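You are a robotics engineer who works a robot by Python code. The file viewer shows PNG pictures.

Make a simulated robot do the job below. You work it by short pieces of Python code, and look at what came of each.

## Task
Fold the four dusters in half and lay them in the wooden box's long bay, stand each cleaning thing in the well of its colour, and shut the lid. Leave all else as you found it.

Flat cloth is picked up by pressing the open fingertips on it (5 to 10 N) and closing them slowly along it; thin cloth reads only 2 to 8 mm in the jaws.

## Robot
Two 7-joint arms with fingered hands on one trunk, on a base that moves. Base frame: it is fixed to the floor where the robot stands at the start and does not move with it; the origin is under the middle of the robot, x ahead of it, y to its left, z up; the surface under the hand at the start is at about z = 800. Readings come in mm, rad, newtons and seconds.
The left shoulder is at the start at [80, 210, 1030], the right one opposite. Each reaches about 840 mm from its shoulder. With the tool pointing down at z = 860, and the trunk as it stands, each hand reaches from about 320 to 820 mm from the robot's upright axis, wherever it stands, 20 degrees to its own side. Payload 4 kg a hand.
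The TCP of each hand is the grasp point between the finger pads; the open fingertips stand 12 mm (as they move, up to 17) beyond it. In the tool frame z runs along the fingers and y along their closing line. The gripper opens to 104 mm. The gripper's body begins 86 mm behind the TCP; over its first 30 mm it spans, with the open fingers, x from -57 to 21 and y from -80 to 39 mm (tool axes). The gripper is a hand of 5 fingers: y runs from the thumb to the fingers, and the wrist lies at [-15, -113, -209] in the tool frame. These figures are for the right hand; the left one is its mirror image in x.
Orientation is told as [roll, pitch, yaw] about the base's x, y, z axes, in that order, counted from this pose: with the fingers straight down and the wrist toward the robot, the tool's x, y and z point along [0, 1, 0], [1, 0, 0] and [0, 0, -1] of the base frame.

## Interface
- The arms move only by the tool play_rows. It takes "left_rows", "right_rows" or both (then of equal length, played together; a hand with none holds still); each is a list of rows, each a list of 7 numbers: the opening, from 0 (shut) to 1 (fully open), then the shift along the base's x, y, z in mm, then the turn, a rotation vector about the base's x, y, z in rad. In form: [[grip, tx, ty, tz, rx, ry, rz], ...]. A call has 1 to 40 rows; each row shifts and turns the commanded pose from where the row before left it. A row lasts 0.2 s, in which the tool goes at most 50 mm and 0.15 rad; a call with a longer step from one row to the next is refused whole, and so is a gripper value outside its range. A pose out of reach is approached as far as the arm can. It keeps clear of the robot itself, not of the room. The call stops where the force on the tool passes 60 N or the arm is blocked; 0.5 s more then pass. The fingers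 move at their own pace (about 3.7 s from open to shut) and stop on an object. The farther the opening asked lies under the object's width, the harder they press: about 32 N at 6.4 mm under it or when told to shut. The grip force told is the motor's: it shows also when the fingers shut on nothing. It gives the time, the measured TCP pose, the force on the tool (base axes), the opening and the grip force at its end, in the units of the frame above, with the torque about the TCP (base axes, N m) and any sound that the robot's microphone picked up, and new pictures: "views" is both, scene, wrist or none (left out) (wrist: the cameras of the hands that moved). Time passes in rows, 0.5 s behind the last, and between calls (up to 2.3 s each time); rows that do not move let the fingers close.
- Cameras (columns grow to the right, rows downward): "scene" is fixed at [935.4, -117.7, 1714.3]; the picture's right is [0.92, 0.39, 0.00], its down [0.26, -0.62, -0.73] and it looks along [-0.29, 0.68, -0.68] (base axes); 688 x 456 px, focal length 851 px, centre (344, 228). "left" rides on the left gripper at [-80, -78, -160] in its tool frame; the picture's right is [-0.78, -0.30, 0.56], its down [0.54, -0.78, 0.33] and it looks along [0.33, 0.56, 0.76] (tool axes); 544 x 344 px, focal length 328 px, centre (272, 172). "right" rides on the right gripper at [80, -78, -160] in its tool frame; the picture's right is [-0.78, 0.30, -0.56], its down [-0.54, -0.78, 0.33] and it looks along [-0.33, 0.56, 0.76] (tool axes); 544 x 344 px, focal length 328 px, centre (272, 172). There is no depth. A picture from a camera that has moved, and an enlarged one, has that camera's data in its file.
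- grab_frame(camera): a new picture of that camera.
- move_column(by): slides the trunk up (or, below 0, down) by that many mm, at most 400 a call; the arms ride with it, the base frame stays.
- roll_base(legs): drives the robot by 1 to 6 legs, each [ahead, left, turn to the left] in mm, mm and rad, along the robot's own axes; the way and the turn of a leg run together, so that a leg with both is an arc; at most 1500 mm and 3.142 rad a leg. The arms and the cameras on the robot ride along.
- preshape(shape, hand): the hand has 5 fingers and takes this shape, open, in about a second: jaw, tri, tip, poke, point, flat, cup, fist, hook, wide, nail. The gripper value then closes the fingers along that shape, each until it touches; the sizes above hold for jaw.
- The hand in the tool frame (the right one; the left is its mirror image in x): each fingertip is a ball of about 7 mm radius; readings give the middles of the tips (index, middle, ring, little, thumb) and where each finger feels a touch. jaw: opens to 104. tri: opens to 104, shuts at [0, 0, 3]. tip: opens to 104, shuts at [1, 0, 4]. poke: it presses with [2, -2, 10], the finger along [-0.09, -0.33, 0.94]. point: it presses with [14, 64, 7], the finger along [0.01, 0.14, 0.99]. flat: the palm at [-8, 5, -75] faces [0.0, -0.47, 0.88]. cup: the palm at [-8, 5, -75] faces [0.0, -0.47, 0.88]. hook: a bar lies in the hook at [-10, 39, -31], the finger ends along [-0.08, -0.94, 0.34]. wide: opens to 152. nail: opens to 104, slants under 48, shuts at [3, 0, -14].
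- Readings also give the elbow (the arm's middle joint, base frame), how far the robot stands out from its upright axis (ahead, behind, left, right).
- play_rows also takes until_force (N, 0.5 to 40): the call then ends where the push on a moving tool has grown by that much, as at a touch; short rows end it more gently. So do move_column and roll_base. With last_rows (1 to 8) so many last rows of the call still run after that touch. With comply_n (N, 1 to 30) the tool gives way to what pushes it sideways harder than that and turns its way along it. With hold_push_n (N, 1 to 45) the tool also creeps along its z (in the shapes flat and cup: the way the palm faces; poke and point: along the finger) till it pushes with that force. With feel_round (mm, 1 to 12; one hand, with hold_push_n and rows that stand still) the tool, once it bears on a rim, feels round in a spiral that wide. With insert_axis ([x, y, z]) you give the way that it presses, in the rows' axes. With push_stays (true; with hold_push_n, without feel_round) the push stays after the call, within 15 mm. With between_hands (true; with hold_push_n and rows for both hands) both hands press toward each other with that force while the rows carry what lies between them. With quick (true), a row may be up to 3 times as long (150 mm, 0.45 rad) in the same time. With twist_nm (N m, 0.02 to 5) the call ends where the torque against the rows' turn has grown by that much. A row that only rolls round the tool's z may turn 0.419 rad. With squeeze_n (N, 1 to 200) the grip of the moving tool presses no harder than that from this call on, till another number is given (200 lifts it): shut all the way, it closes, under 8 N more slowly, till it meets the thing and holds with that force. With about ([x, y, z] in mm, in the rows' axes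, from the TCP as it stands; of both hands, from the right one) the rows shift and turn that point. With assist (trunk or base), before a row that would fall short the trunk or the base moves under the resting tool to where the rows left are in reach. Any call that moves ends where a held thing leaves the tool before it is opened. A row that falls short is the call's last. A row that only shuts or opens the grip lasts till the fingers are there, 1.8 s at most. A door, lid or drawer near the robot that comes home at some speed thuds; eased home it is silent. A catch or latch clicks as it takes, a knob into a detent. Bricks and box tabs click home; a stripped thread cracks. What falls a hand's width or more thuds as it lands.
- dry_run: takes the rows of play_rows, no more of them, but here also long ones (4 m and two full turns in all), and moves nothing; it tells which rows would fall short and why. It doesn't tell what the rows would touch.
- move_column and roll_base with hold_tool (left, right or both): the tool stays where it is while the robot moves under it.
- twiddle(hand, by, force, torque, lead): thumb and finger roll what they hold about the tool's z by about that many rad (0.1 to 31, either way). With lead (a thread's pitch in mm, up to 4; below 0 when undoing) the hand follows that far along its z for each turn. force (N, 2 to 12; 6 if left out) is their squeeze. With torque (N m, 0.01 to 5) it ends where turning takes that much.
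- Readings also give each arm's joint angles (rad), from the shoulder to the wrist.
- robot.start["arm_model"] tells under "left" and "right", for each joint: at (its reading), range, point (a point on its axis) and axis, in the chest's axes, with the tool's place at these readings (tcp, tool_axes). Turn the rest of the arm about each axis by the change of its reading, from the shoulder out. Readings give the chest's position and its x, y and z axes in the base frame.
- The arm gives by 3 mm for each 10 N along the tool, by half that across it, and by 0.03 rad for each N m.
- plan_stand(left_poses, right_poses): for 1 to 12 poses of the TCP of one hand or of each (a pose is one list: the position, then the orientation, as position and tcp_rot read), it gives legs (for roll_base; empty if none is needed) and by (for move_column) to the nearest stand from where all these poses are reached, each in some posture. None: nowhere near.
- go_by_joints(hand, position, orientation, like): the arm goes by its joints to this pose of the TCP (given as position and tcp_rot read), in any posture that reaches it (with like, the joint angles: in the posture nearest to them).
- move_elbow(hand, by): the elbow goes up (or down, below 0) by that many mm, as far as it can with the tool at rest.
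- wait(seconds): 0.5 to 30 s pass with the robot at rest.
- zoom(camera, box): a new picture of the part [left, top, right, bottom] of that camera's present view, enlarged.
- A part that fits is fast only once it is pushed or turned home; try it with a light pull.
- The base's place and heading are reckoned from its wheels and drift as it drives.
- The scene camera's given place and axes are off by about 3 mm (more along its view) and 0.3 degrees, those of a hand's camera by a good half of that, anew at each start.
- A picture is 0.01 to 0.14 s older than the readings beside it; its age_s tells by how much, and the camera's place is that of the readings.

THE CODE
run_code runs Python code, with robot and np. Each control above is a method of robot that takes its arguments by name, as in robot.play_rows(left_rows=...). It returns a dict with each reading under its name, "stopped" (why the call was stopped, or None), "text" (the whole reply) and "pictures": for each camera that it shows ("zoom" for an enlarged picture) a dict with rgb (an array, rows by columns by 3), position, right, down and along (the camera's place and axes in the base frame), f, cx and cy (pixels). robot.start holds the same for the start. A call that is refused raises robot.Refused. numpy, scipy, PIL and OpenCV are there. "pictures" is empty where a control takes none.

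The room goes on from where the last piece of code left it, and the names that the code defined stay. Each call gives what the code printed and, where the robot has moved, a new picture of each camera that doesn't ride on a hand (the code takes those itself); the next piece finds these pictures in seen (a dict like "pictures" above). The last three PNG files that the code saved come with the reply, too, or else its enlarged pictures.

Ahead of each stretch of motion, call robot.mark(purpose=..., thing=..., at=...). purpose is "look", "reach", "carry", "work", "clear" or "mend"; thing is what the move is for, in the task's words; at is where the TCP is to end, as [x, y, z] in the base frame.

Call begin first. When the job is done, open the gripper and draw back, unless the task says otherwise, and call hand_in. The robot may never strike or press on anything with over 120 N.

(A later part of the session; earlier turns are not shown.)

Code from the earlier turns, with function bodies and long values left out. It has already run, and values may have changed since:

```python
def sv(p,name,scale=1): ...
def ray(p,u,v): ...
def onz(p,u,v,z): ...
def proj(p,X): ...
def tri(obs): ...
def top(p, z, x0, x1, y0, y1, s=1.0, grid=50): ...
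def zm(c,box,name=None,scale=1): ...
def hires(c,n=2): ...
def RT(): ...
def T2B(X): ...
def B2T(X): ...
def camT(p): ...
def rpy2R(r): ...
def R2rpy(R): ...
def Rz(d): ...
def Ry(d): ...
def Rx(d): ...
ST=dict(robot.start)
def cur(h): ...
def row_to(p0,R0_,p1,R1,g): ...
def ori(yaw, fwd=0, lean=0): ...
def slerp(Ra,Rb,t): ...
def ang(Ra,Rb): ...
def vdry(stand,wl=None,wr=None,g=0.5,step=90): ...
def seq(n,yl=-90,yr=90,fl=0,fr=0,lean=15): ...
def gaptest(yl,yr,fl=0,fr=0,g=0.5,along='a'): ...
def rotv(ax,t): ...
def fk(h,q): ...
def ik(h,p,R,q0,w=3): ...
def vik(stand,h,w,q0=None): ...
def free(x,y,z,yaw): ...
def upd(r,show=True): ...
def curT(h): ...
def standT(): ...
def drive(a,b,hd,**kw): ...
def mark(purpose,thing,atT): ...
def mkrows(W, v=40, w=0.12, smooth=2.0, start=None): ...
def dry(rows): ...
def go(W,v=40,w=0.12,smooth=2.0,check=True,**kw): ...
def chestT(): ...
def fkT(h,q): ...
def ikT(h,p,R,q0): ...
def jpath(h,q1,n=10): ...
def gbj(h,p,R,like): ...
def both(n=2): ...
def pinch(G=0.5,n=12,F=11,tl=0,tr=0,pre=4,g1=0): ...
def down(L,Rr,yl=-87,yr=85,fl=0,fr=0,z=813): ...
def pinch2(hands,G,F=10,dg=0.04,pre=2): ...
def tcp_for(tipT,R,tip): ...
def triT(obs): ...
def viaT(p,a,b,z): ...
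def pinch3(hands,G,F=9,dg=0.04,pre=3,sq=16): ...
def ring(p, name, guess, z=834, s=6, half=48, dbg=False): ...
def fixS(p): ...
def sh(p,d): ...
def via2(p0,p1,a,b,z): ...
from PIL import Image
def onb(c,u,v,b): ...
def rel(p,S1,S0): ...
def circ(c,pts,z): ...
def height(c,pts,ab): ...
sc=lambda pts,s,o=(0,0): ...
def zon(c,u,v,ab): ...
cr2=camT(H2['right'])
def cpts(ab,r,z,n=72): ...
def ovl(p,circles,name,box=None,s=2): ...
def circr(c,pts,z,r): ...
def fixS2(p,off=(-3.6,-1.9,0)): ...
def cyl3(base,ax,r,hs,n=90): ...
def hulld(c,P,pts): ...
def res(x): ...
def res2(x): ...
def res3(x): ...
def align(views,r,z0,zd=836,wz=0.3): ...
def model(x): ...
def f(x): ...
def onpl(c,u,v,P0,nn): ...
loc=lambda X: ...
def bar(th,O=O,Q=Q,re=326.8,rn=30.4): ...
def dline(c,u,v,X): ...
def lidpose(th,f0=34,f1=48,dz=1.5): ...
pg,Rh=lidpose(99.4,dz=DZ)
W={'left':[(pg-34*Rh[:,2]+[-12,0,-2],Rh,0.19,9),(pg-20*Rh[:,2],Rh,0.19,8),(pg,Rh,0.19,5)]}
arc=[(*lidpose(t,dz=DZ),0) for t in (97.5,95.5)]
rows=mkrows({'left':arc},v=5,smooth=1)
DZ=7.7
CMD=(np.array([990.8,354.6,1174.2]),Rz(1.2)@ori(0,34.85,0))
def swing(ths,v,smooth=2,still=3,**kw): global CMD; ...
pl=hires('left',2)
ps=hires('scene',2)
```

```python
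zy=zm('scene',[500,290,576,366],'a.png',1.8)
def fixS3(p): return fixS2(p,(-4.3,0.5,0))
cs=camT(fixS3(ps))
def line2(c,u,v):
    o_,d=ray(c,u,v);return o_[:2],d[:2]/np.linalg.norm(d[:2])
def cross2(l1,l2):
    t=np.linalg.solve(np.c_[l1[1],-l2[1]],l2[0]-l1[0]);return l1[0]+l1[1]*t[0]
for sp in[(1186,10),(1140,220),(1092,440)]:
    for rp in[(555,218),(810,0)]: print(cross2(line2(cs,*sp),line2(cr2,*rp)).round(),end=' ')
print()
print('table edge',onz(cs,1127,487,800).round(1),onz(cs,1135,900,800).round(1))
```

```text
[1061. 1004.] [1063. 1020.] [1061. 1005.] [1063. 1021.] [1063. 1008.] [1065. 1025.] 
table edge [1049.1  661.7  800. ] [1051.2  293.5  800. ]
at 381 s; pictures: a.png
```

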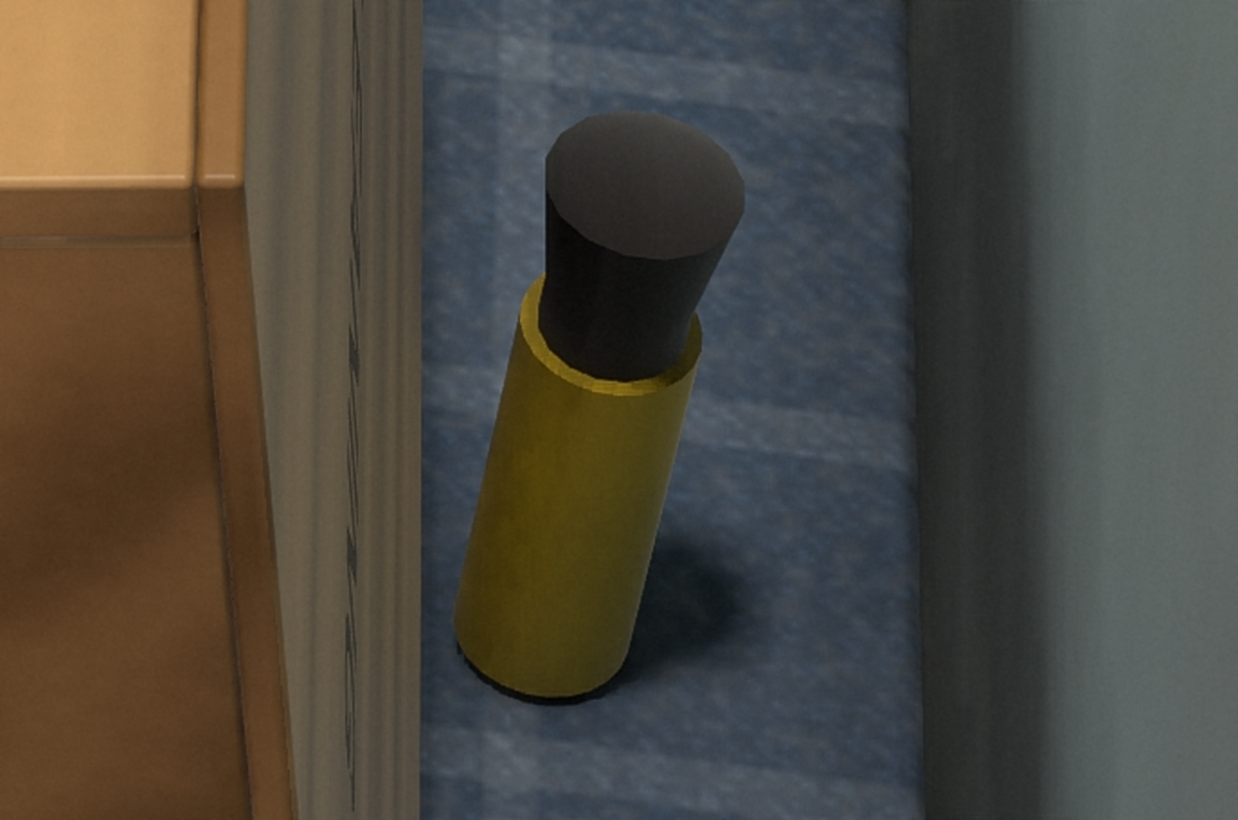

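```python
c=camT(fixS3(zy))
b0=circ(c,sc([(455,620),(465,655),(500,683),(550,696),(595,690),(622,665)],1.8),802);print('base',b0.round(1))
print('handle top',height(c,sc([(519,315),(530,352),(570,384),(620,396),(670,388),(697,360),(701,330),(535,283)],1.8),b0[:2]))
print('head',height(c,sc([(546,165),(575,125),(635,111),(700,133),(744,185),(725,240),(665,258),(590,236)],1.8),b0[:2]))
print('yellow well',ring(cs,'yellow',(685,397),z=836))
ps4=hires('scene',2);Image.fromarray(ps4['rgb'][440:912,1000:1180]).resize((360,944)).save('b.png')
```

```text
base [1003.4  444.2   10.9]
handle top (np.float64(859.8), array([1003.1,  444.3,   10.9]))
head (np.float64(886.2), array([1003.1,  444.3,   11.7]))
yellow well [685.61 396.77  19.28   1.  ]
at 381 s; pictures: b.png
```

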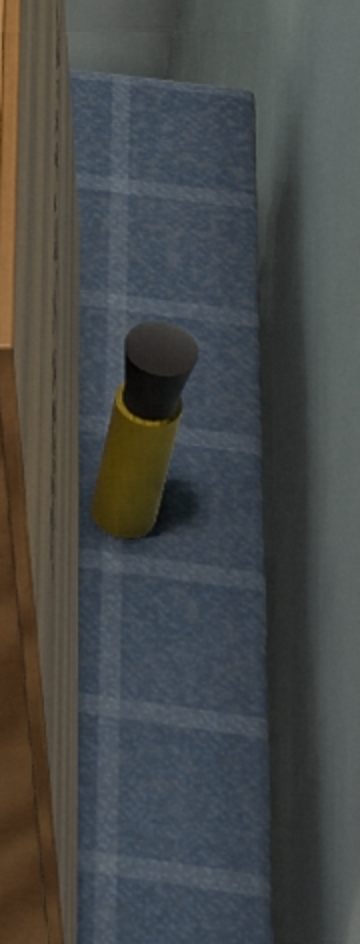

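```python
Ry_=ori(60,11,-5);Ry2=Rz(-8)@Ry_
S_=(310,30,45)
stg=((975,95,950),Ry_)
L=lambda t:lidpose(t,dz=DZ)
wl=[L(79),L(60),L(40),L(25),L(12),L(0),L(0),L(0),L(0),L(0),L(0),L(20),L(45),L(68),L(68),L(68)]
wr=[stg]*6+[((1000,420,930),Ry_),((1003,444,855),Ry_),((995,430,965),Ry_),((930,130,965),Ry_),((790,100,945),Ry2),((790,100,945),Ry2),((790,100,945),Ry2),((790,100,945),Ry2),((690,370,935),Ry2),((685,397,861),Ry2)]
print(vdry((*S_,0),wl,wr,0.2,step=150))
vik((*S_,90),'right',[wr[i] for i in(0,6,7,9,10,14,15)],ST['right_joint angles'])
vik((*S_,90),'left',[wl[i] for i in(0,1,2,3,4,5)],ST['left_joint angles'])
```

```text
([3, 4, 5, 6, 7, 8, 11, 12, 13, 16, 17, 18, 19, 20, 22, 23], 'every row is in reach')
  right [975  95 950] q [ 1.29  1.02 -0.87  1.65  1.08 -1.39 -0.33] err 0.0 elb [ 726. -195.  951.] wr [ 892.  -28. 1137.] ext 379
  right [1000  420  930] q [ 0.34  1.29 -0.81  0.78  0.73 -1.02 -0.06] err 0.0 elb [ 778.   48. 1023.] wr [ 917.  297. 1117.] ext 539
  right [1003  444  855] q [ 0.21  1.2  -0.68  0.58  0.61 -0.85 -0.15] err 0.0 elb [752.  77. 996.] wr [ 920.  321. 1042.] ext 563
  right [930 130 965] q [ 1.3   1.09 -0.99  1.8   1.08 -1.37 -0.09] err 0.0 elb [ 734. -204.  971.] wr [ 847.    7. 1152.] ext 341
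  right [790 100 945] q [ 1.55  0.97 -1.2   2.39  0.89 -1.53  0.34] err 0.1 elb [ 678. -244.  944.] wr [ 691.  -10. 1132.] ext 184
  right [690 370 935] q [ 0.37  1.54 -1.54  1.84  0.73 -1.54  1.31] err 0.0 elb [ 797.   42. 1108.] wr [ 591.  260. 1122.] ext 331
  right [685 397 861] q [ 0.29  1.29 -1.6   1.71  0.47 -1.48  1.3 ] err 0.0 elb [ 779.   57. 1038.] wr [ 586.  287. 1048.] ext 363
  left [ 900.  352. 1168.] q [-0.26  1.42 -0.52  1.02  0.6  -1.    0.08] err 0.0 elb [ 468.  391. 1060.] wr [ 683.  363. 1268.] ext 504
  left [ 796.  350. 1141.] q [ 0.1   1.27 -0.78  1.58  0.69 -1.06  0.36] err 0.0 elb [ 386.  463. 1020.] wr [ 575.  360. 1230.] ext 394
  left [ 704.  348. 1076.] q [ 0.47  1.06 -1.03  2.    0.62 -0.97  0.49] err 0.0 elb [282. 485. 966.] wr [ 478.  358. 1154.] ext 290
  left [ 652.  347. 1009.] q [ 0.63  0.53 -1.03  2.18  0.57 -0.93  0.06] err 0.0 elb [223. 379. 856.] wr [ 424.  357. 1079.] ext 243
  left [622. 346. 942.] q [ 0.5  -0.03 -0.67  2.18  0.78 -0.91 -0.64] err 0.0 elb [199. 216. 821.] wr [ 392.  357. 1004.] ext 242
  left [609. 346. 875.] q [ 0.2  -0.23 -0.29  2.06  1.09 -0.78 -1.09] err 0.0 elb [166. 166. 832.] wr [377. 356. 931.] ext 275
at 381 s; pictures: scene
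```

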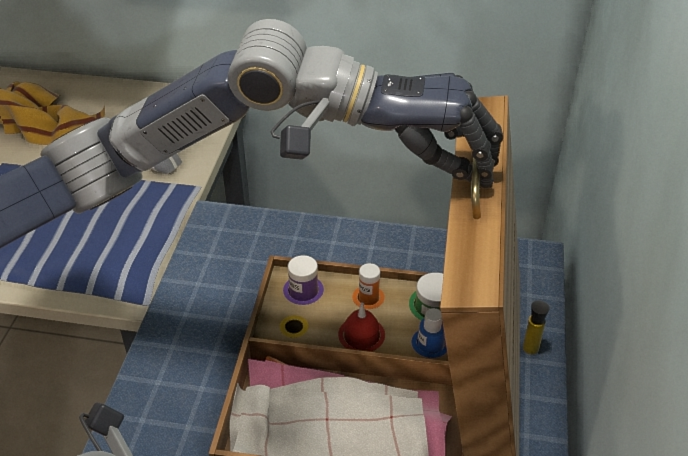

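```python
mark('reach','yellow brush',(1003,444,855))
go({'right':[((880,50,965),ori(50,10,-3),0.35,35),((975,95,950),Ry_,0.35,28)]},smooth=2.5)
drive(310,30,45,hold_tool='both')
print(ST['left_fingertips'])
pl,pr=both();ps=hires('scene',2);sv(ps,'c.png')
```

```text
t 383.4 stopped=None
 left T[ 900.7  351.9 1166.4] rpyT[ -0.2 -36.6   1.6] F[-0.2 -0.2 -2.5] open 0.0 grip 18.3 elbT[ 447.  395. 1083.] q[ 0.67  1.5  -0.85  1.26  1.11 -0.93  0.1 ]
 right T[975.   95.2 949.7] rpyT[-7.1 -9.5 60.2] F[ 0.4  1.3 -1.5] open 37.2 grip 0.1 elbT[ 753. -278. 1041.] q[ 0.38  1.34 -1.1   1.14  1.06 -1.06 -0.06]
  > left_touch: [[-9.3, 6.2, -11.3], -, -, -, -]
  > right joints allow a turn about the tool's z of: [2.094, -1.047]
t 387.3 stopped=None
 left T[ 902.7  348.6 1166.2] rpyT[ -0.1 -36.9   1.3] F[-1.9 -1.6 -3.3] open 0.0 grip 18.2 elbT[ 435.  447. 1119.] q[-0.06  1.61 -1.01  1.05  0.92 -0.83  0.36]
 right T[976.2  91.9 948.8] rpyT[-6.8 -9.9 59.9] F[-0.7  2.6 -0.9] open 37.2 grip 0.2 elbT[ 726. -227.  978.] q[ 1.4   1.12 -1.03  1.67  1.19 -1.27 -0.26]
  > left_touch: [[-8.8, 6.4, -10.7], -, -, -, -]
stand [310.7  29.5  45.3] chest [302.6, 100.3, 1119.3]
[[-6.8, 4.1, 3.5], [11.8, 0.2, 1.3], [24.6, -3.9, -64.9], [37.2, -5.9, -69.7], [-0.1, -1.5, 0.8]]
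at 387 s; pictures: scene, a.png, b.png, c.png
```

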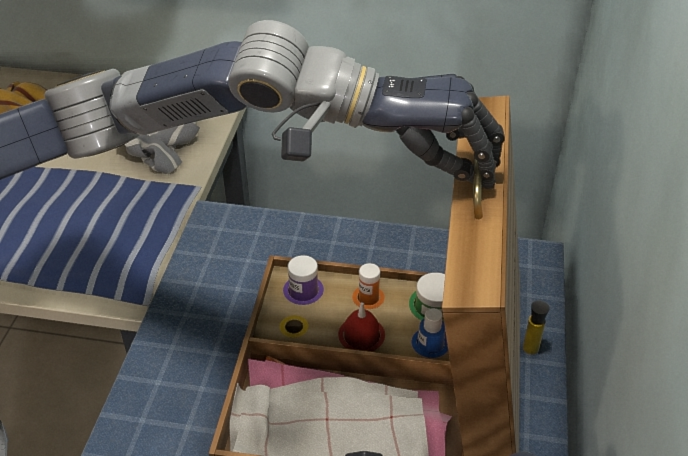

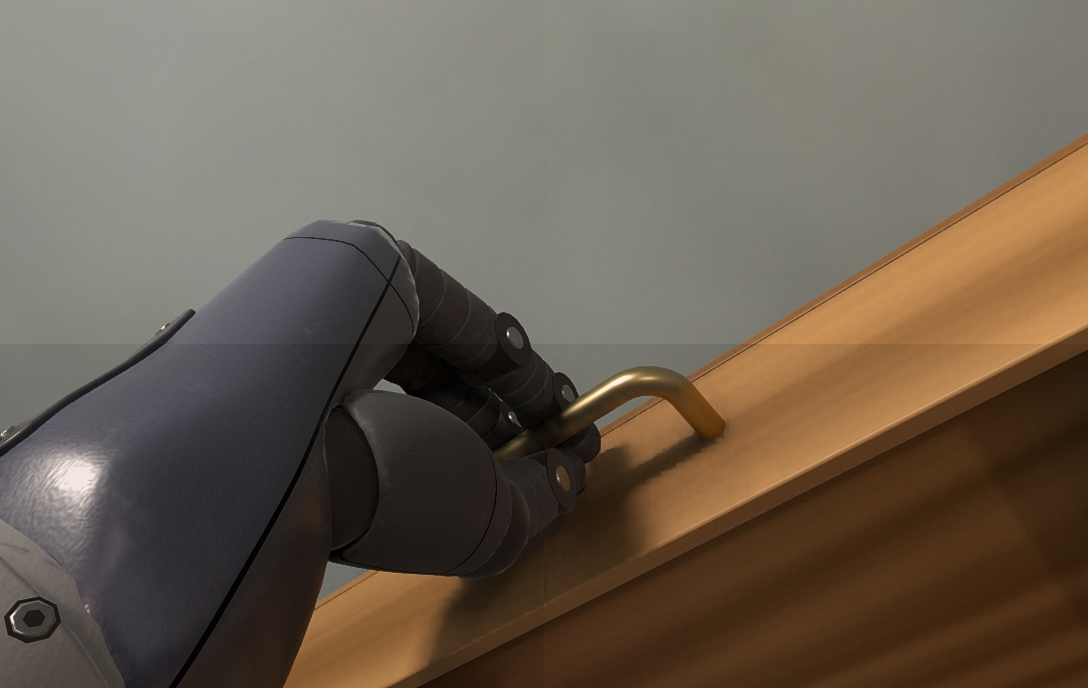

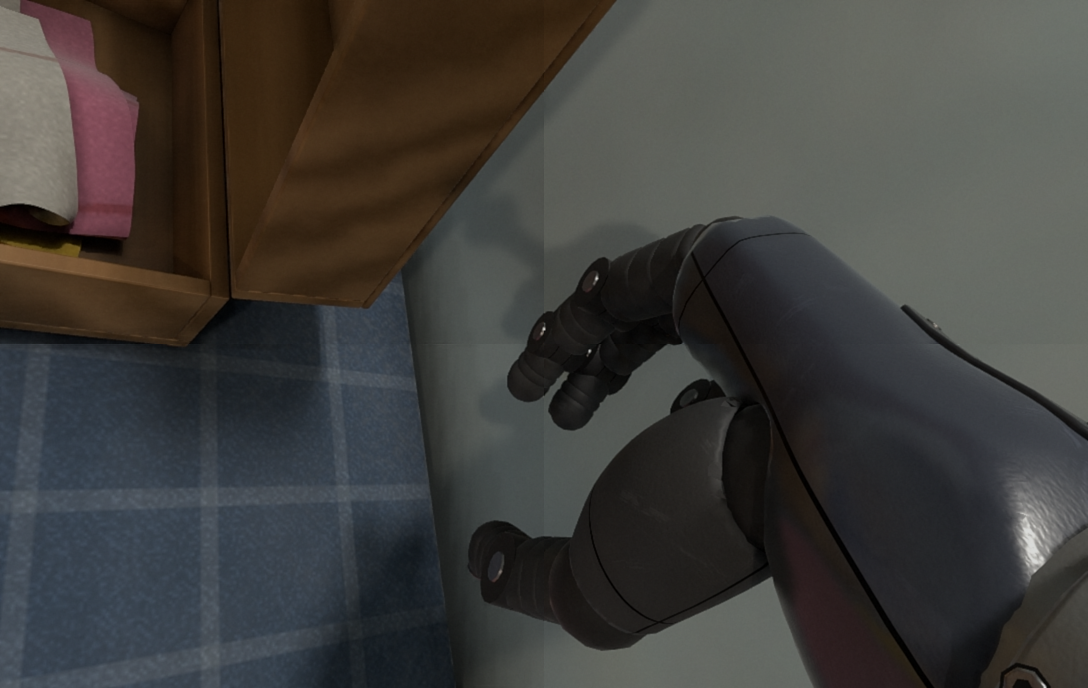

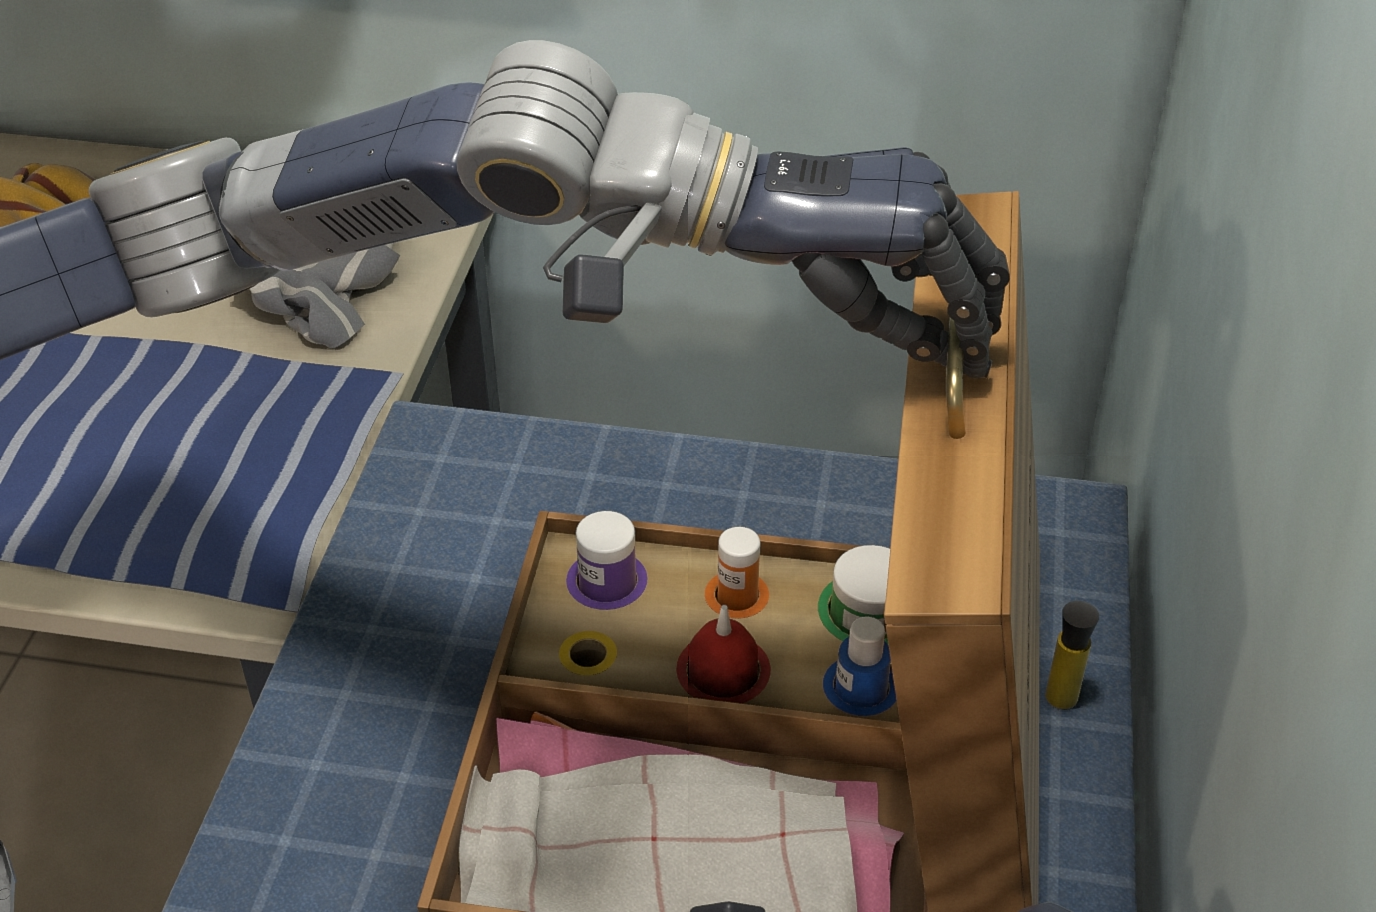

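```python
O2=np.array([928.1,348.8,850.])
p,R=curT('left');CMD=(p+[0,0,1.0],R)
mark('work','lid',lidpose(4,dz=DZ)[0])
swing(list(np.arange(75,34,-5)),v=13,still=2)
pl=hires('left',2);sv(pl,'a.png');ps=hires('scene',2);sv(ps,'b.png')
```

```text
t 392.1 stopped=None
 left T[ 684.5  345.8 1054.3] rpyT[  0.3 -42.8   1.2] F[ 0.3 -1.3 -4.7] open 0.0 grip 18.2 elbT[248. 491. 963.] q[ 0.61  1.05 -1.17  2.11  0.57 -0.91  0.57]
 right T[976.4  92.4 948.7] rpyT[-6.9 -9.9 59.9] F[ 0.8  1.7 -0.7] open 37.2 grip 0.0 elbT[ 726. -227.  978.] q[ 1.39  1.12 -1.03  1.67  1.19 -1.27 -0.26]
  > left_mean force: [0.59, -1.05, -4.87]
  > left_touch: [[-8.9, 7.0, -10.6], -, -, -, -]
  > right_mean force: [0.39, 1.67, -0.63]
  > left joints allow a turn about the tool's z of: [0.524, -1.396]
cmd [ 684.8  345.1 1055.6] [[-6.8, 4.1, 3.5], [11.8, 0.2, 1.3], [24.6, -3.9, -64.9], [37.2, -5.9, -69.7], [-0.1, -1.5, 0.8]]
at 392 s; pictures: scene, a.png, b.png
```

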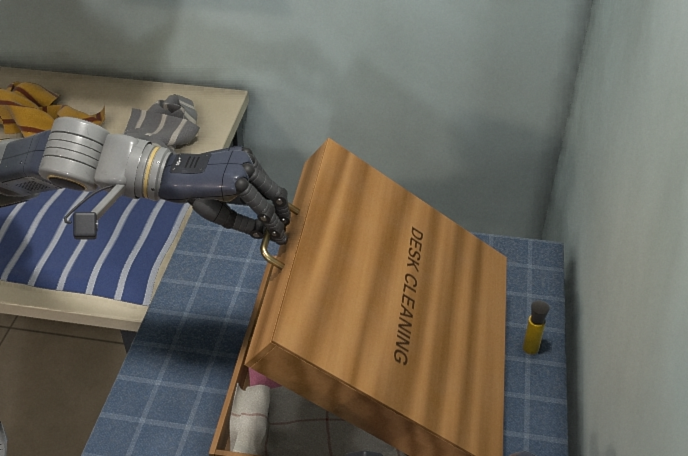

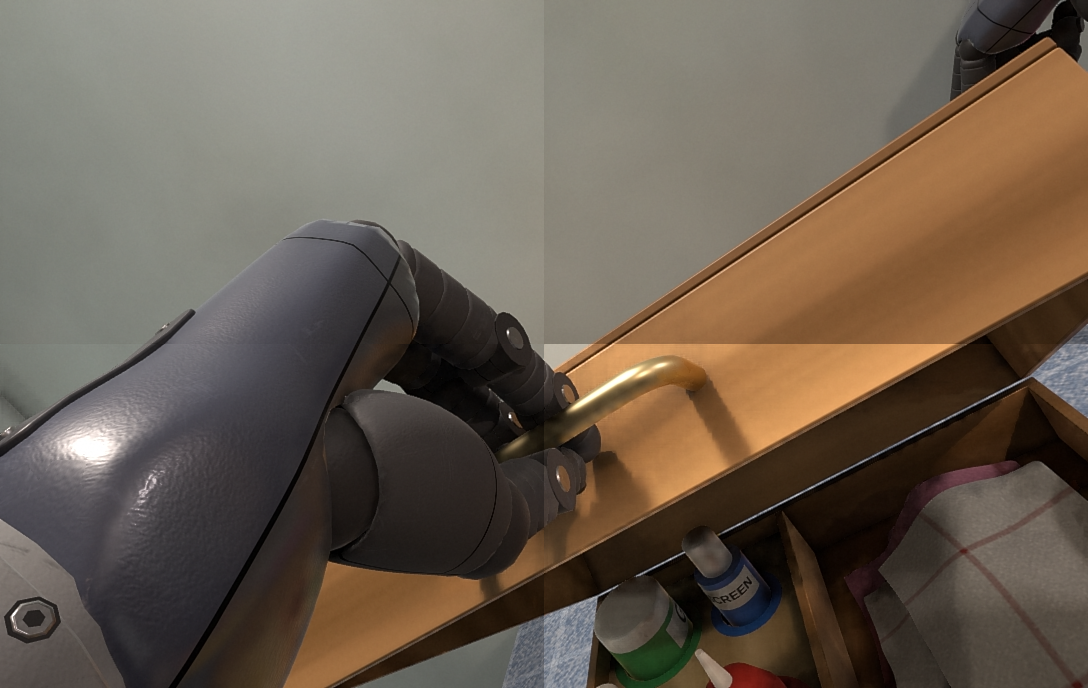

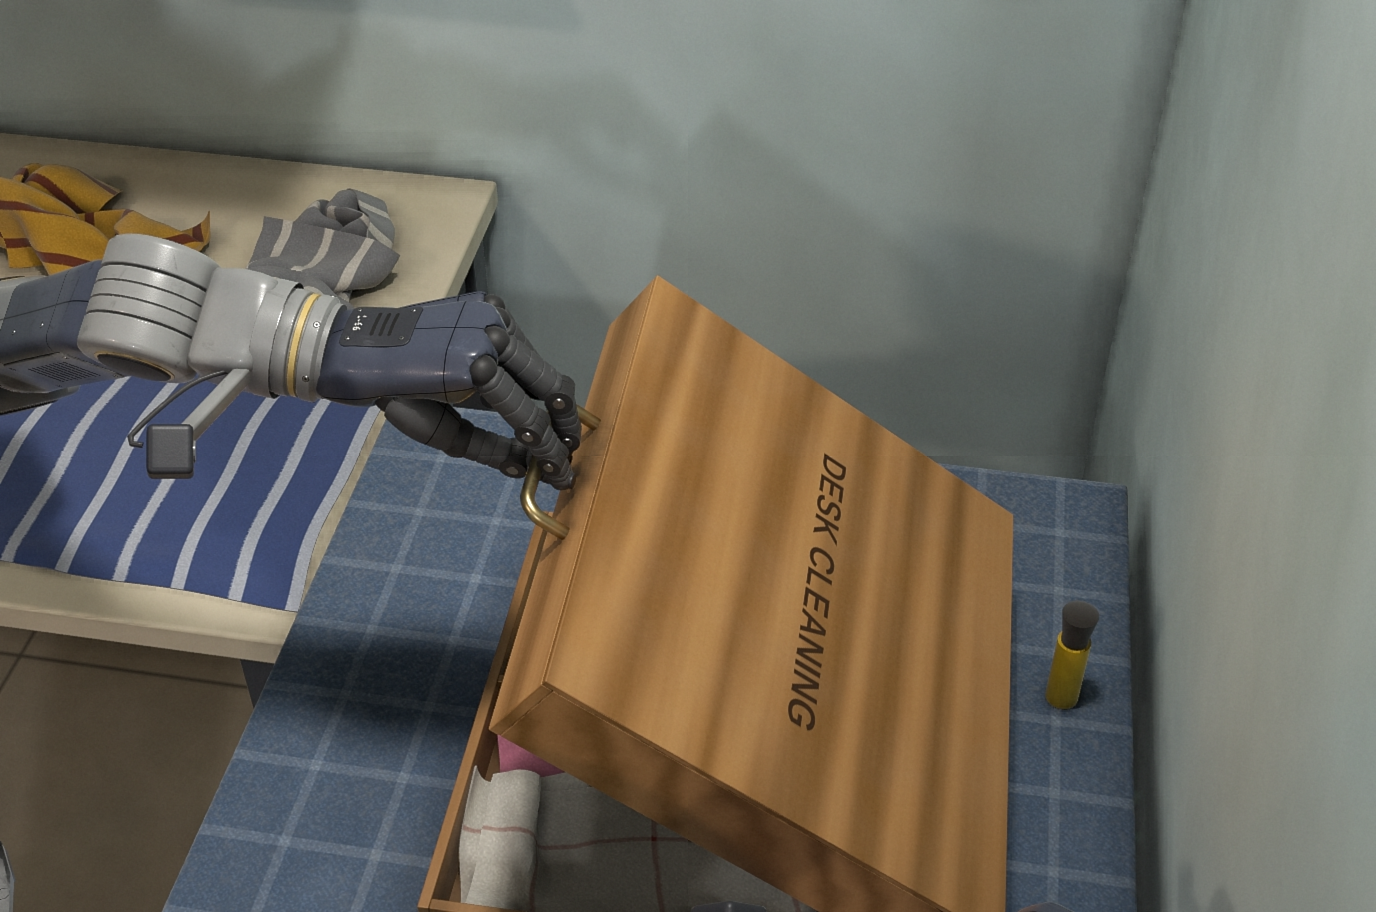

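```python
swing([30,25,20,15,10,5],v=12,still=0)
mark('reach','yellow brush',(1003.5,443,855))
go({'right':[((985,200,950),Ry_,0.35,28),((998,410,940),Ry_,0.35,32),((1002,440,918),Ry_,0.35,14)]},smooth=2.5)
pr=hires('right',2);print(ST['right_fingertips'])
print(ovl(pr,[((1003.8,442.8),10.9,802),((1003.8,442.8),10.9,860),((1003.8,442.8),11.7,886)],'a.png',s=4));sv(pr,'b.png')
ps=hires('scene',2);sv(ps,'c.png')
```

```text
t 395.8 stopped=None
 left T[612.5 344.3 902.5] rpyT[  0.5 -47.4   1.1] F[ 0.9 -0.2 -1.6] open 0.0 grip 18.4 elbT[ 88. 378. 891.] q[ 1.45  0.67 -2.05  2.14  0.33 -0.29  0.26]
 right T[975.9  92.5 949. ] rpyT[-6.9 -9.9 59.9] F[ 0.9  4.3 -1.1] open 37.2 grip 0.1 elbT[ 726. -227.  979.] q[ 1.39  1.12 -1.03  1.67  1.19 -1.27 -0.26]
  > left_touch: [[-8.7, 6.9, -12.1], -, -, -, -]
  > left joints allow a turn about the tool's z of: [1.222, -0.349]
cmd [612.9 343.6 903.4] [[-6.4, 4.6, 3.2], [11.8, 0.2, 1.3], [24.6, -3.9, -64.9], [37.2, -5.9, -69.7], [0.5, -0.3, 1.0]]
t 399.9 stopped=None
 left T[612.4 344.5 902.9] rpyT[  0.5 -47.4   1. ] F[ 1.2 -1.2 -1.5] open 0.0 grip 18.1 elbT[ 88. 378. 890.] q[ 1.45  0.67 -2.05  2.15  0.33 -0.29  0.26]
 right T[1001.1  440.2  918.1] rpyT[-6.9 -9.9 59.9] F[-1.8  1.  -1.6] open 37.2 grip 0.0 elbT[ 790.   49. 1050.] q[ 0.34  1.37 -1.07  0.72  0.91 -0.91  0.04]
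  > left_touch: [[-8.4, 6.6, -11.9], -, -, -, -]
  > right joints allow a turn about the tool's z of: [1.222, -0.524]
[[9.5, 25.9, 3.9], [-8.9, 25.8, 4.2], [-24.7, -7.3, -54.7], [-36.3, -7.6, -61.8], [0.2, -26.2, 3.0]]
(276, 413, 4)
at 400 s; pictures: scene, a.png, b.png, c.png
```

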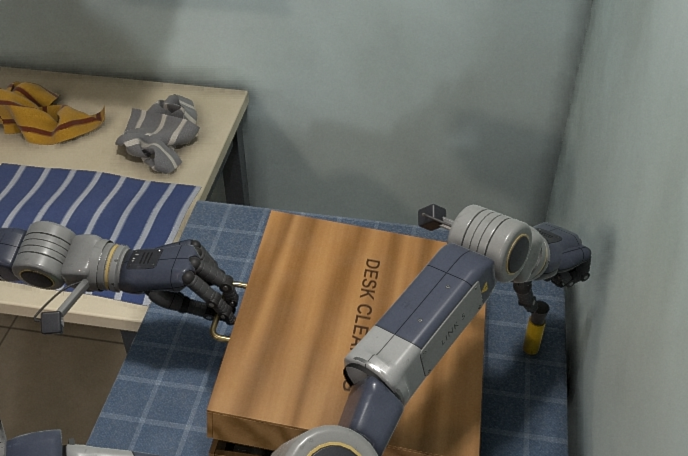

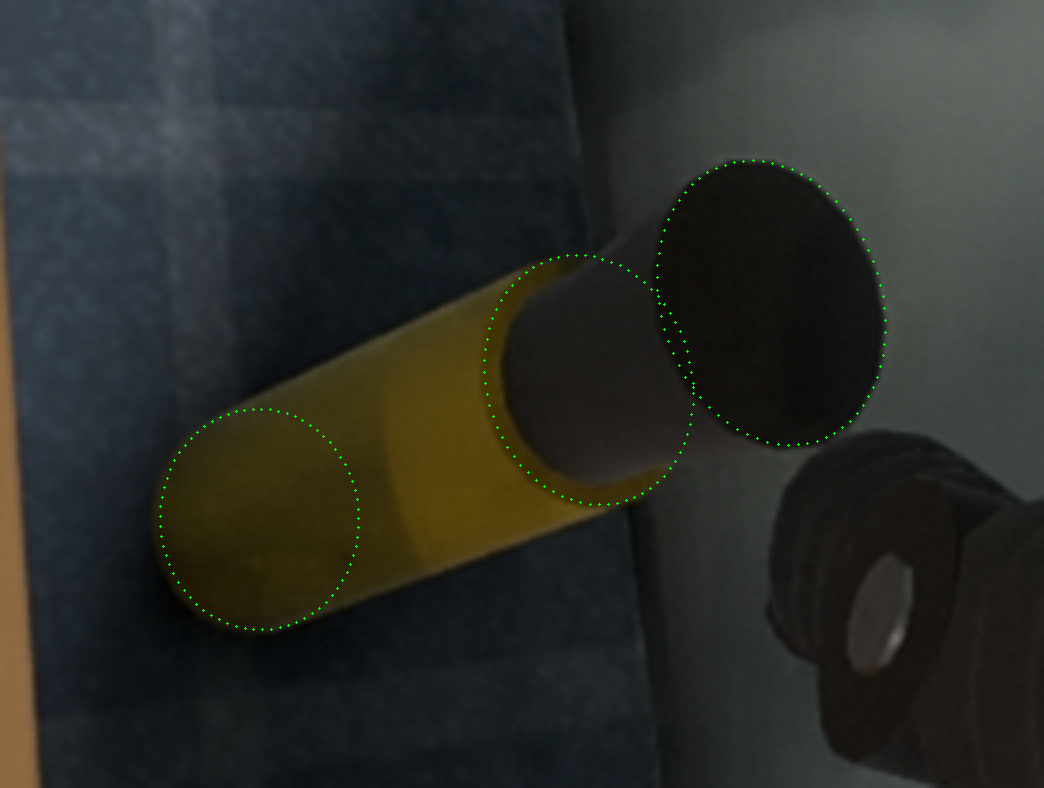

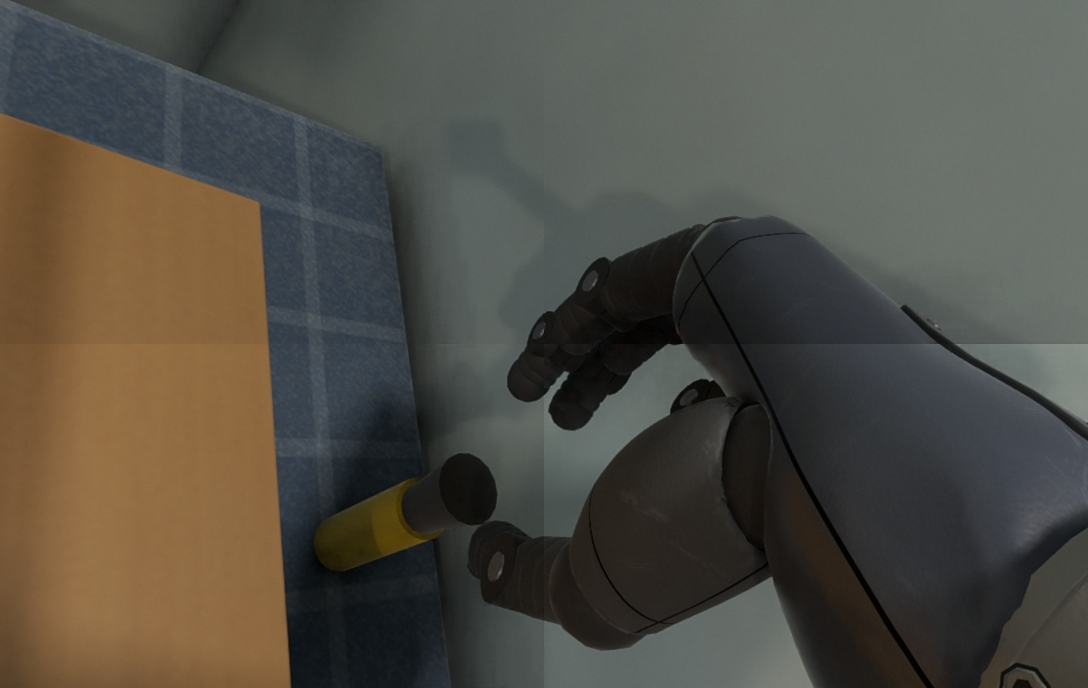

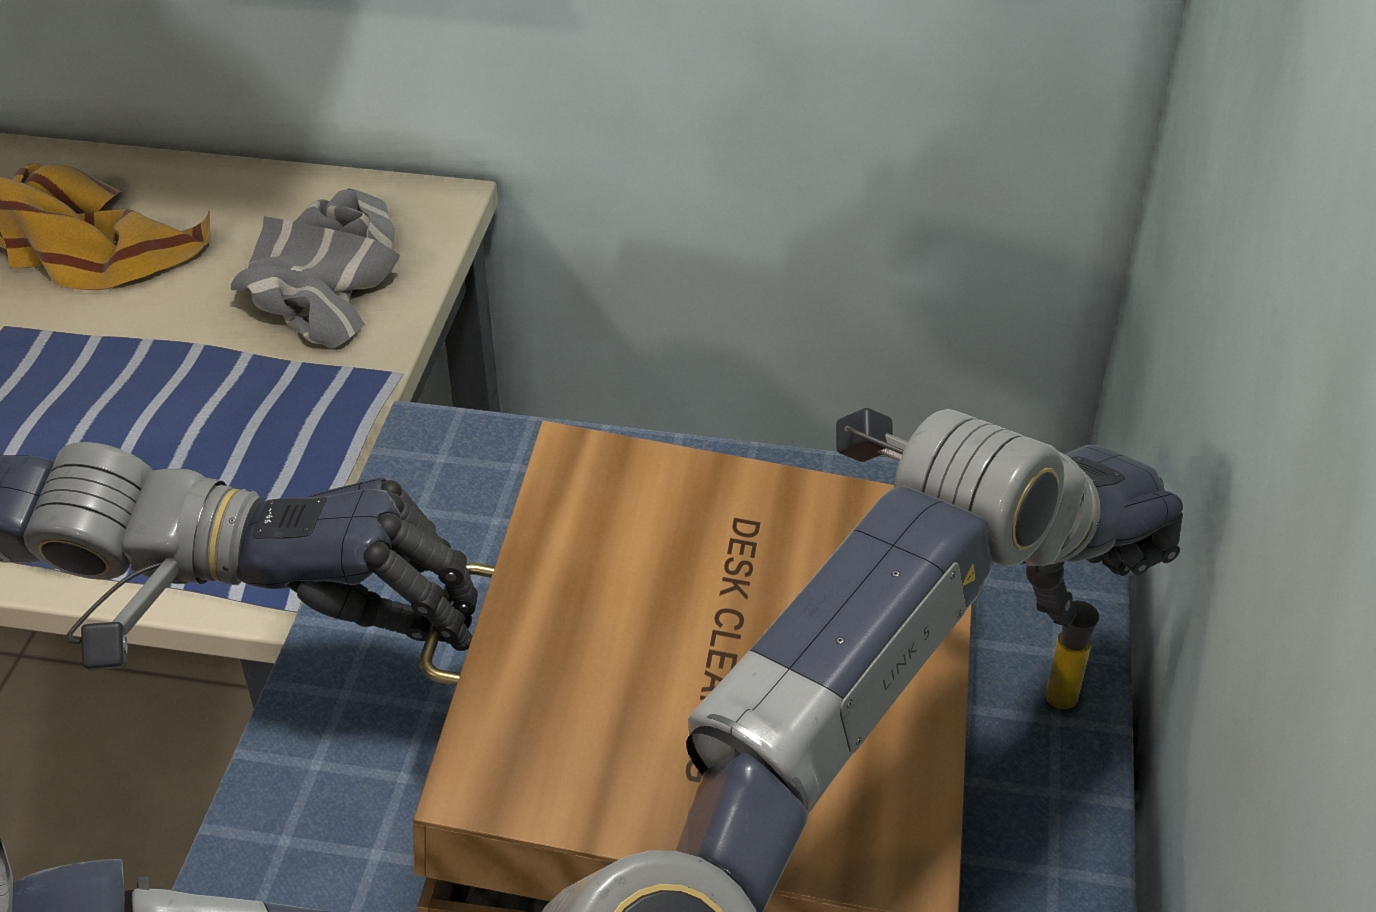

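```python
mark('reach','yellow brush',(1003,442.5,853))
go({'right':[((1003,442.5,903),Ry_,0.35,8),((1003,442.5,853.5),Ry_,0.35,8)]},smooth=1.5,until_force=7)
pr=hires('right',2);print(ST['right_fingertips'])
print(ovl(pr,[((1003.6,442.8),10.9,802),((1003.6,442.8),10.9,860),((1003.6,442.8),11.7,886)],'a.png',box=[330,300,720,640],s=3))
p,R=curT('right');print([(p+R@np.array(ST['right_fingertips'][i])-[1003.6,442.8,0]).round(1) for i in(0,1,4)])
```

```text
t 403.1 stopped=None
 left T[612.5 344.5 902.9] rpyT[  0.5 -47.4   1.1] F[ 1.  -1.  -1.5] open 0.0 grip 17.7 elbT[ 88. 378. 891.] q[ 1.45  0.67 -2.05  2.15  0.33 -0.29  0.26]
 right T[1003.   442.6  853.5] rpyT[-6.9 -9.8 60.4] F[-0.9  2.4 -0.5] open 37.2 grip 0.0 elbT[ 780.   51. 1025.] q[ 0.32  1.28 -1.11  0.64  0.91 -0.78 -0.  ]
  > left_touch: [[-9.2, 6.6, -11.6], -, -, -, -]
  > right joints allow a turn about the tool's z of: [1.222, -0.524]
[[9.5, 25.9, 3.9], [-8.9, 25.8, 4.2], [-24.7, -7.3, -54.7], [-36.3, -7.6, -61.8], [0.2, -26.2, 3.0]]
(330, 300, 3)
[array([  4.7,  27.2, 853. ]), array([ 20.4,  17.8, 854.8]), array([-12.9, -22.3, 846.1])]
at 403 s; pictures: scene, a.png
```

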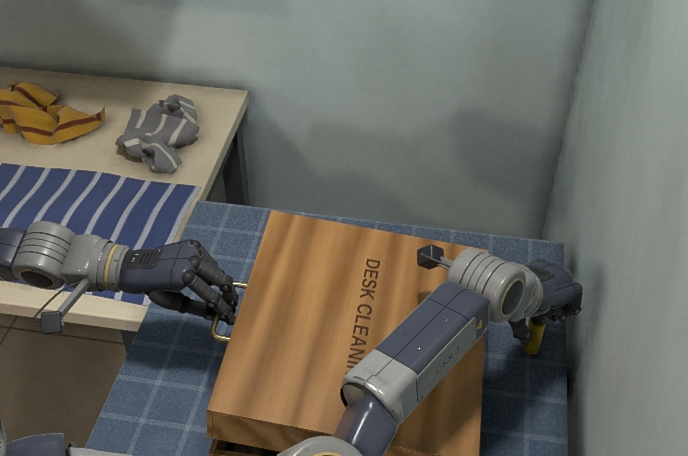

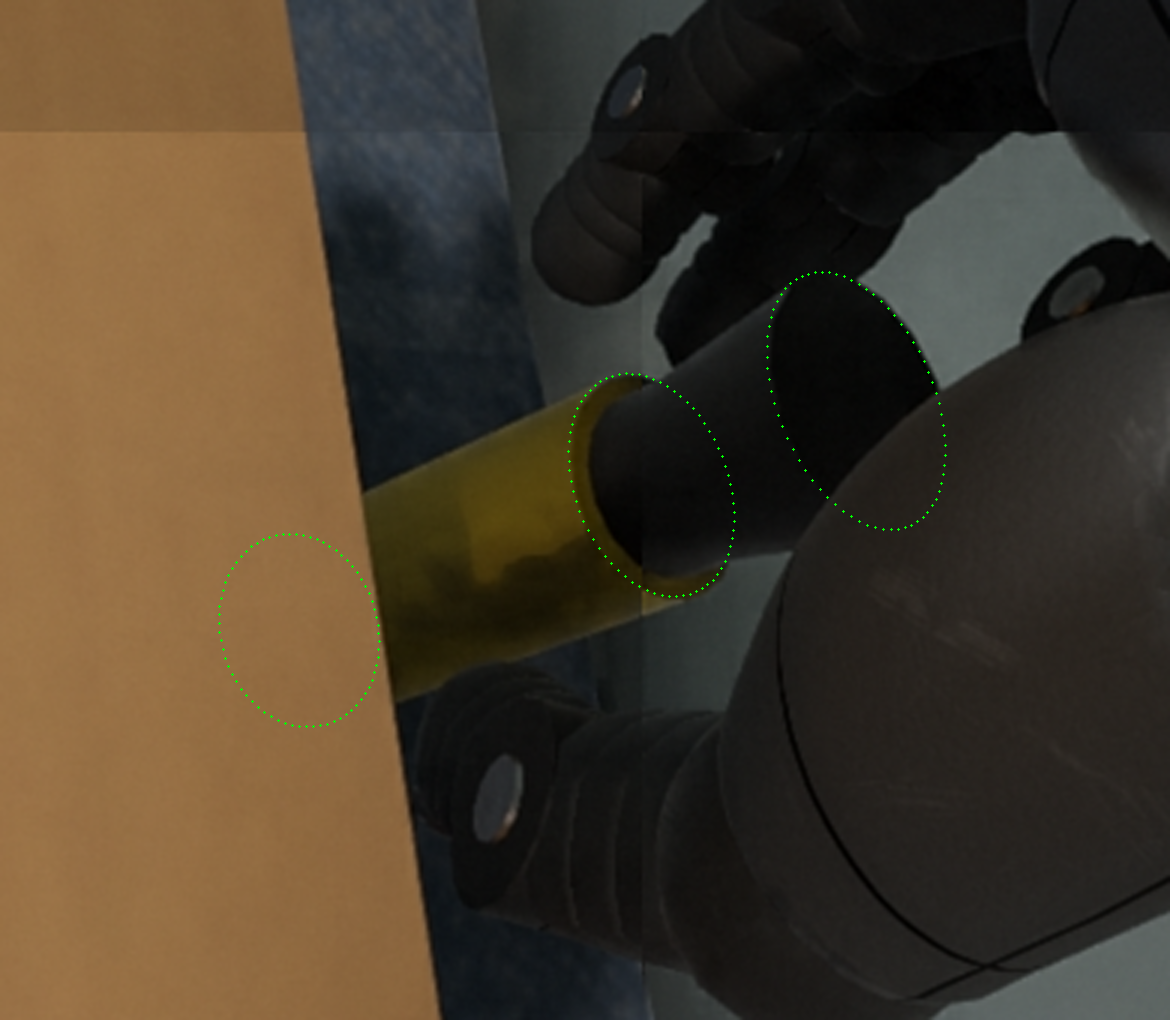

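```python
upd(robot.play_rows(right_rows=[[0,0,0,0,0,0,0]]*2,squeeze_n=8));print(ST['right_fingertips'])
pr=hires('right',2);p,R=curT('right');zg=p[2]
print(ovl(pr,[((1003.6,442.8),10.9,802),((1003.6,442.8),10.9,860),((1003.6,442.8),11.7,886)],'a.png',box=[330,300,720,640],s=3))
zy=zm('scene',[500,290,576,366],'b.png',1.2)
```

```text
t 405.2 stopped=None
 left T[612.4 344.5 902.9] rpyT[  0.5 -47.4   1.1] F[ 1.2 -1.1 -1.5] open 0.0 grip 17.9 elbT[ 88. 378. 891.] q[ 1.45  0.67 -2.05  2.15  0.33 -0.29  0.26]
 right T[1002.9  442.7  854. ] rpyT[-6.9 -9.8 60.4] F[-0.5  2.2  0.6] open 15.4 grip 5.1 elbT[ 780.   51. 1025.] q[ 0.32  1.28 -1.11  0.64  0.91 -0.78 -0.  ]
  > left_mean force: [1.42, -0.77, -1.44]
  > left_touch: [[-9.7, 7.1, -10.9], -, -, -, -]
  > right_mean force: [-1.26, 1.99, -0.05]
  > right_touch: [[6.2, 8.6, 3.9], [-6.8, 9.5, 2.4], -, -, [0.1, -11.6, 4.0]]
  > right joints allow a turn about the tool's z of: [1.222, -0.524]
[[8.7, 12.5, 4.3], [-8.3, 14.4, 4.9], [-25.1, -7.1, -62.1], [-36.3, -7.8, -66.6], [-0.6, -17.9, 3.6]]
(330, 300, 3)
at 405 s; pictures: scene, a.png, b.png
```

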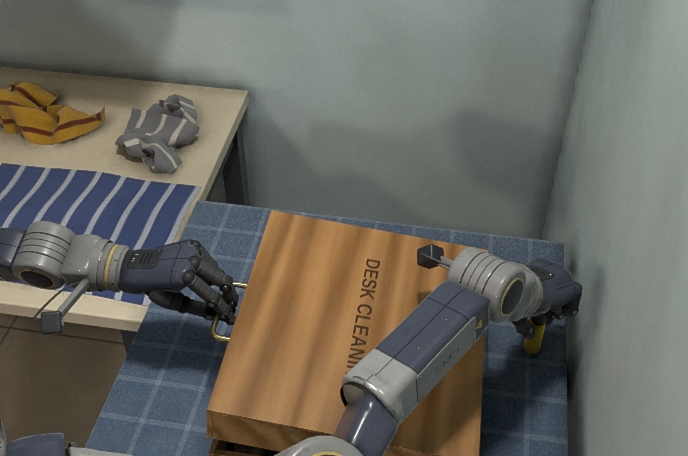

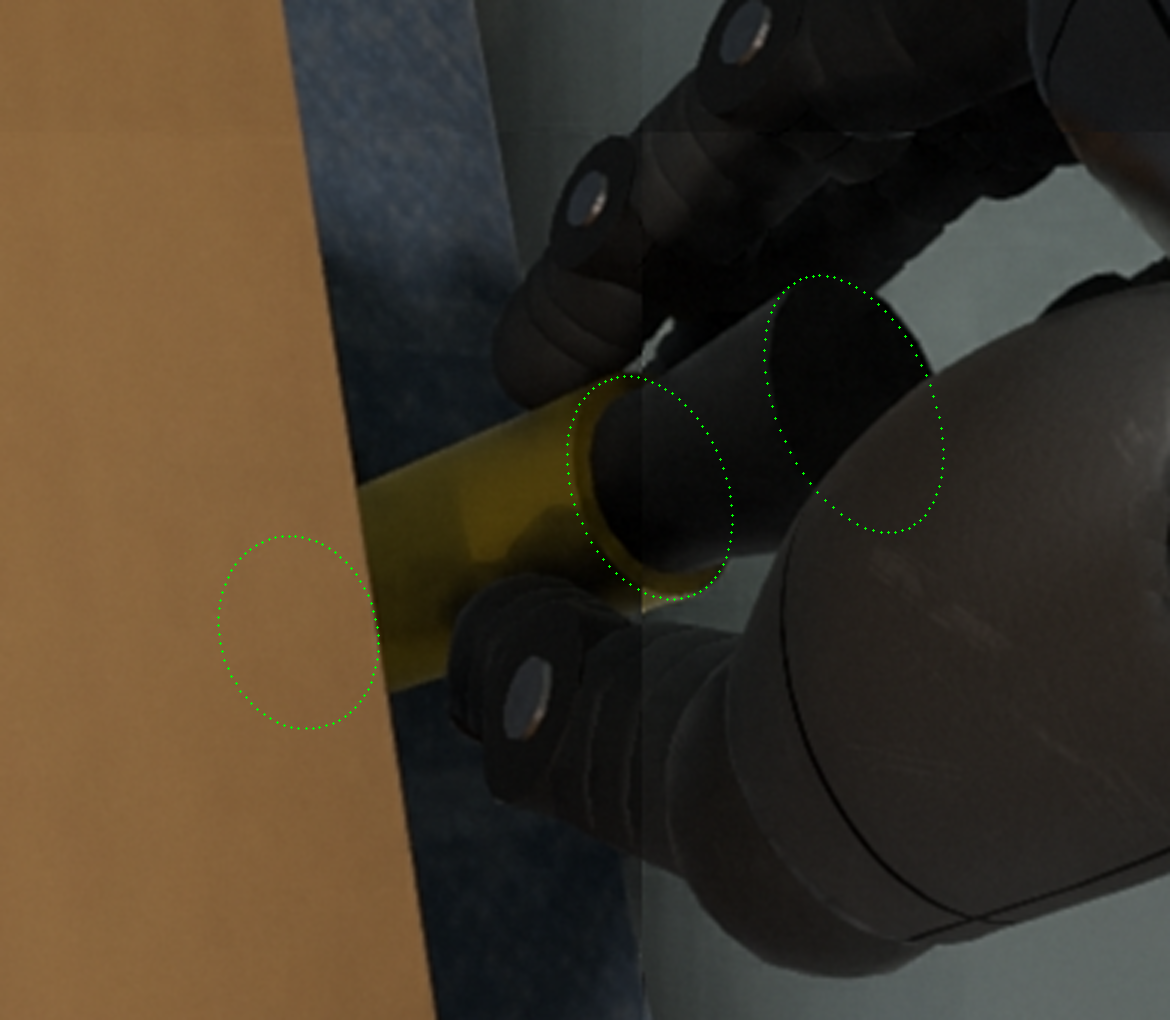

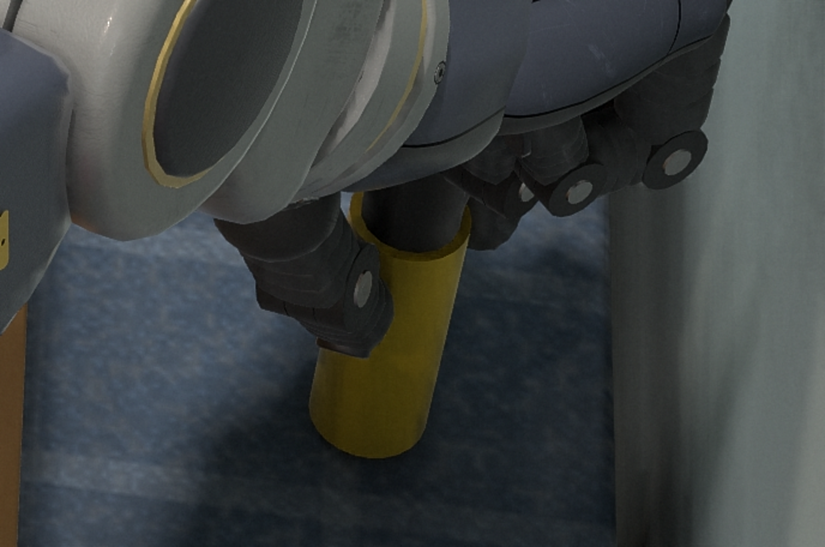

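```python
mark('carry','yellow brush',(686,396,861))
go({'right':[((1002,442.5,880),Ry_,0,13),((996,425,945),Ry_,0,25),((975,175,965),Ry_,0,35),((885,105,960),Ry2,0,28)]},smooth=2.5)
assert ST['right_grip_force']>4 and ST['right_opening']>8
mark('work','lid',lidpose(72,dz=DZ)[0])
swing(list(np.arange(10,70,5))+[72],v=15,smooth=3,still=0)
pl,pr=both();ps=hires('scene',2);sv(ps,'c.png')
```

```text
t 409.5 stopped=None
 left T[612.6 344.3 902.9] rpyT[  0.5 -47.3   1. ] F[ 0.5  0.1 -1.7] open 0.0 grip 18.3 elbT[ 88. 379. 890.] q[ 1.44  0.67 -2.05  2.14  0.33 -0.29  0.26]
 right T[884.9 104.  959.7] rpyT[-7.3 -9.8 52.2] F[-0.7  2.3  0. ] open 15.2 grip 8.1 elbT[ 711. -235.  965.] q[ 1.45  1.07 -1.08  2.07  0.98 -1.43  0.16]
  > left_touch: [[-9.4, 7.1, -11.7], -, -, -, -]
  > right_touch: [[5.9, 8.0, 3.5], [-5.2, 8.7, 2.6], -, -, [-0.7, -11.7, 4.3]]
  > right joints allow a turn about the tool's z of: [1.047, -2.618]
t 415.6 stopped=None
 left T[ 862.1  348.7 1159.7] rpyT[  0.1 -37.7   1.1] F[-0.4 -1.9 -5. ] open 0.0 grip 18.3 elbT[ 411.  468. 1097.] q[ 0.05  1.53 -0.98  1.28  0.84 -0.9   0.43]
 right T[885.7 103.6 959.5] rpyT[-7.3 -9.8 52.2] F[-0.5  3.9 -0.8] open 14.7 grip 7.7 elbT[ 710. -235.  966.] q[ 1.45  1.06 -1.08  2.08  0.98 -1.43  0.16]
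  > left_touch: [[-9.4, 8.4, -11.2], -, -, -, -]
  > right_touch: [[5.7, 7.6, 4.1], [-6.4, 9.2, 2.3], -, -, [0.2, -11.4, 4.0]]
  > left joints allow a turn about the tool's z of: [1.396, -1.92]
cmd [ 861.4  348.9 1162.2] [[-6.4, 4.6, 3.2], [11.2, -1.2, 1.0], [24.6, -3.9, -64.9], [37.2, -5.9, -69.7], [0.5, -0.3, 1.0]]
at 416 s; pictures: scene, a.png, b.png, c.png
```

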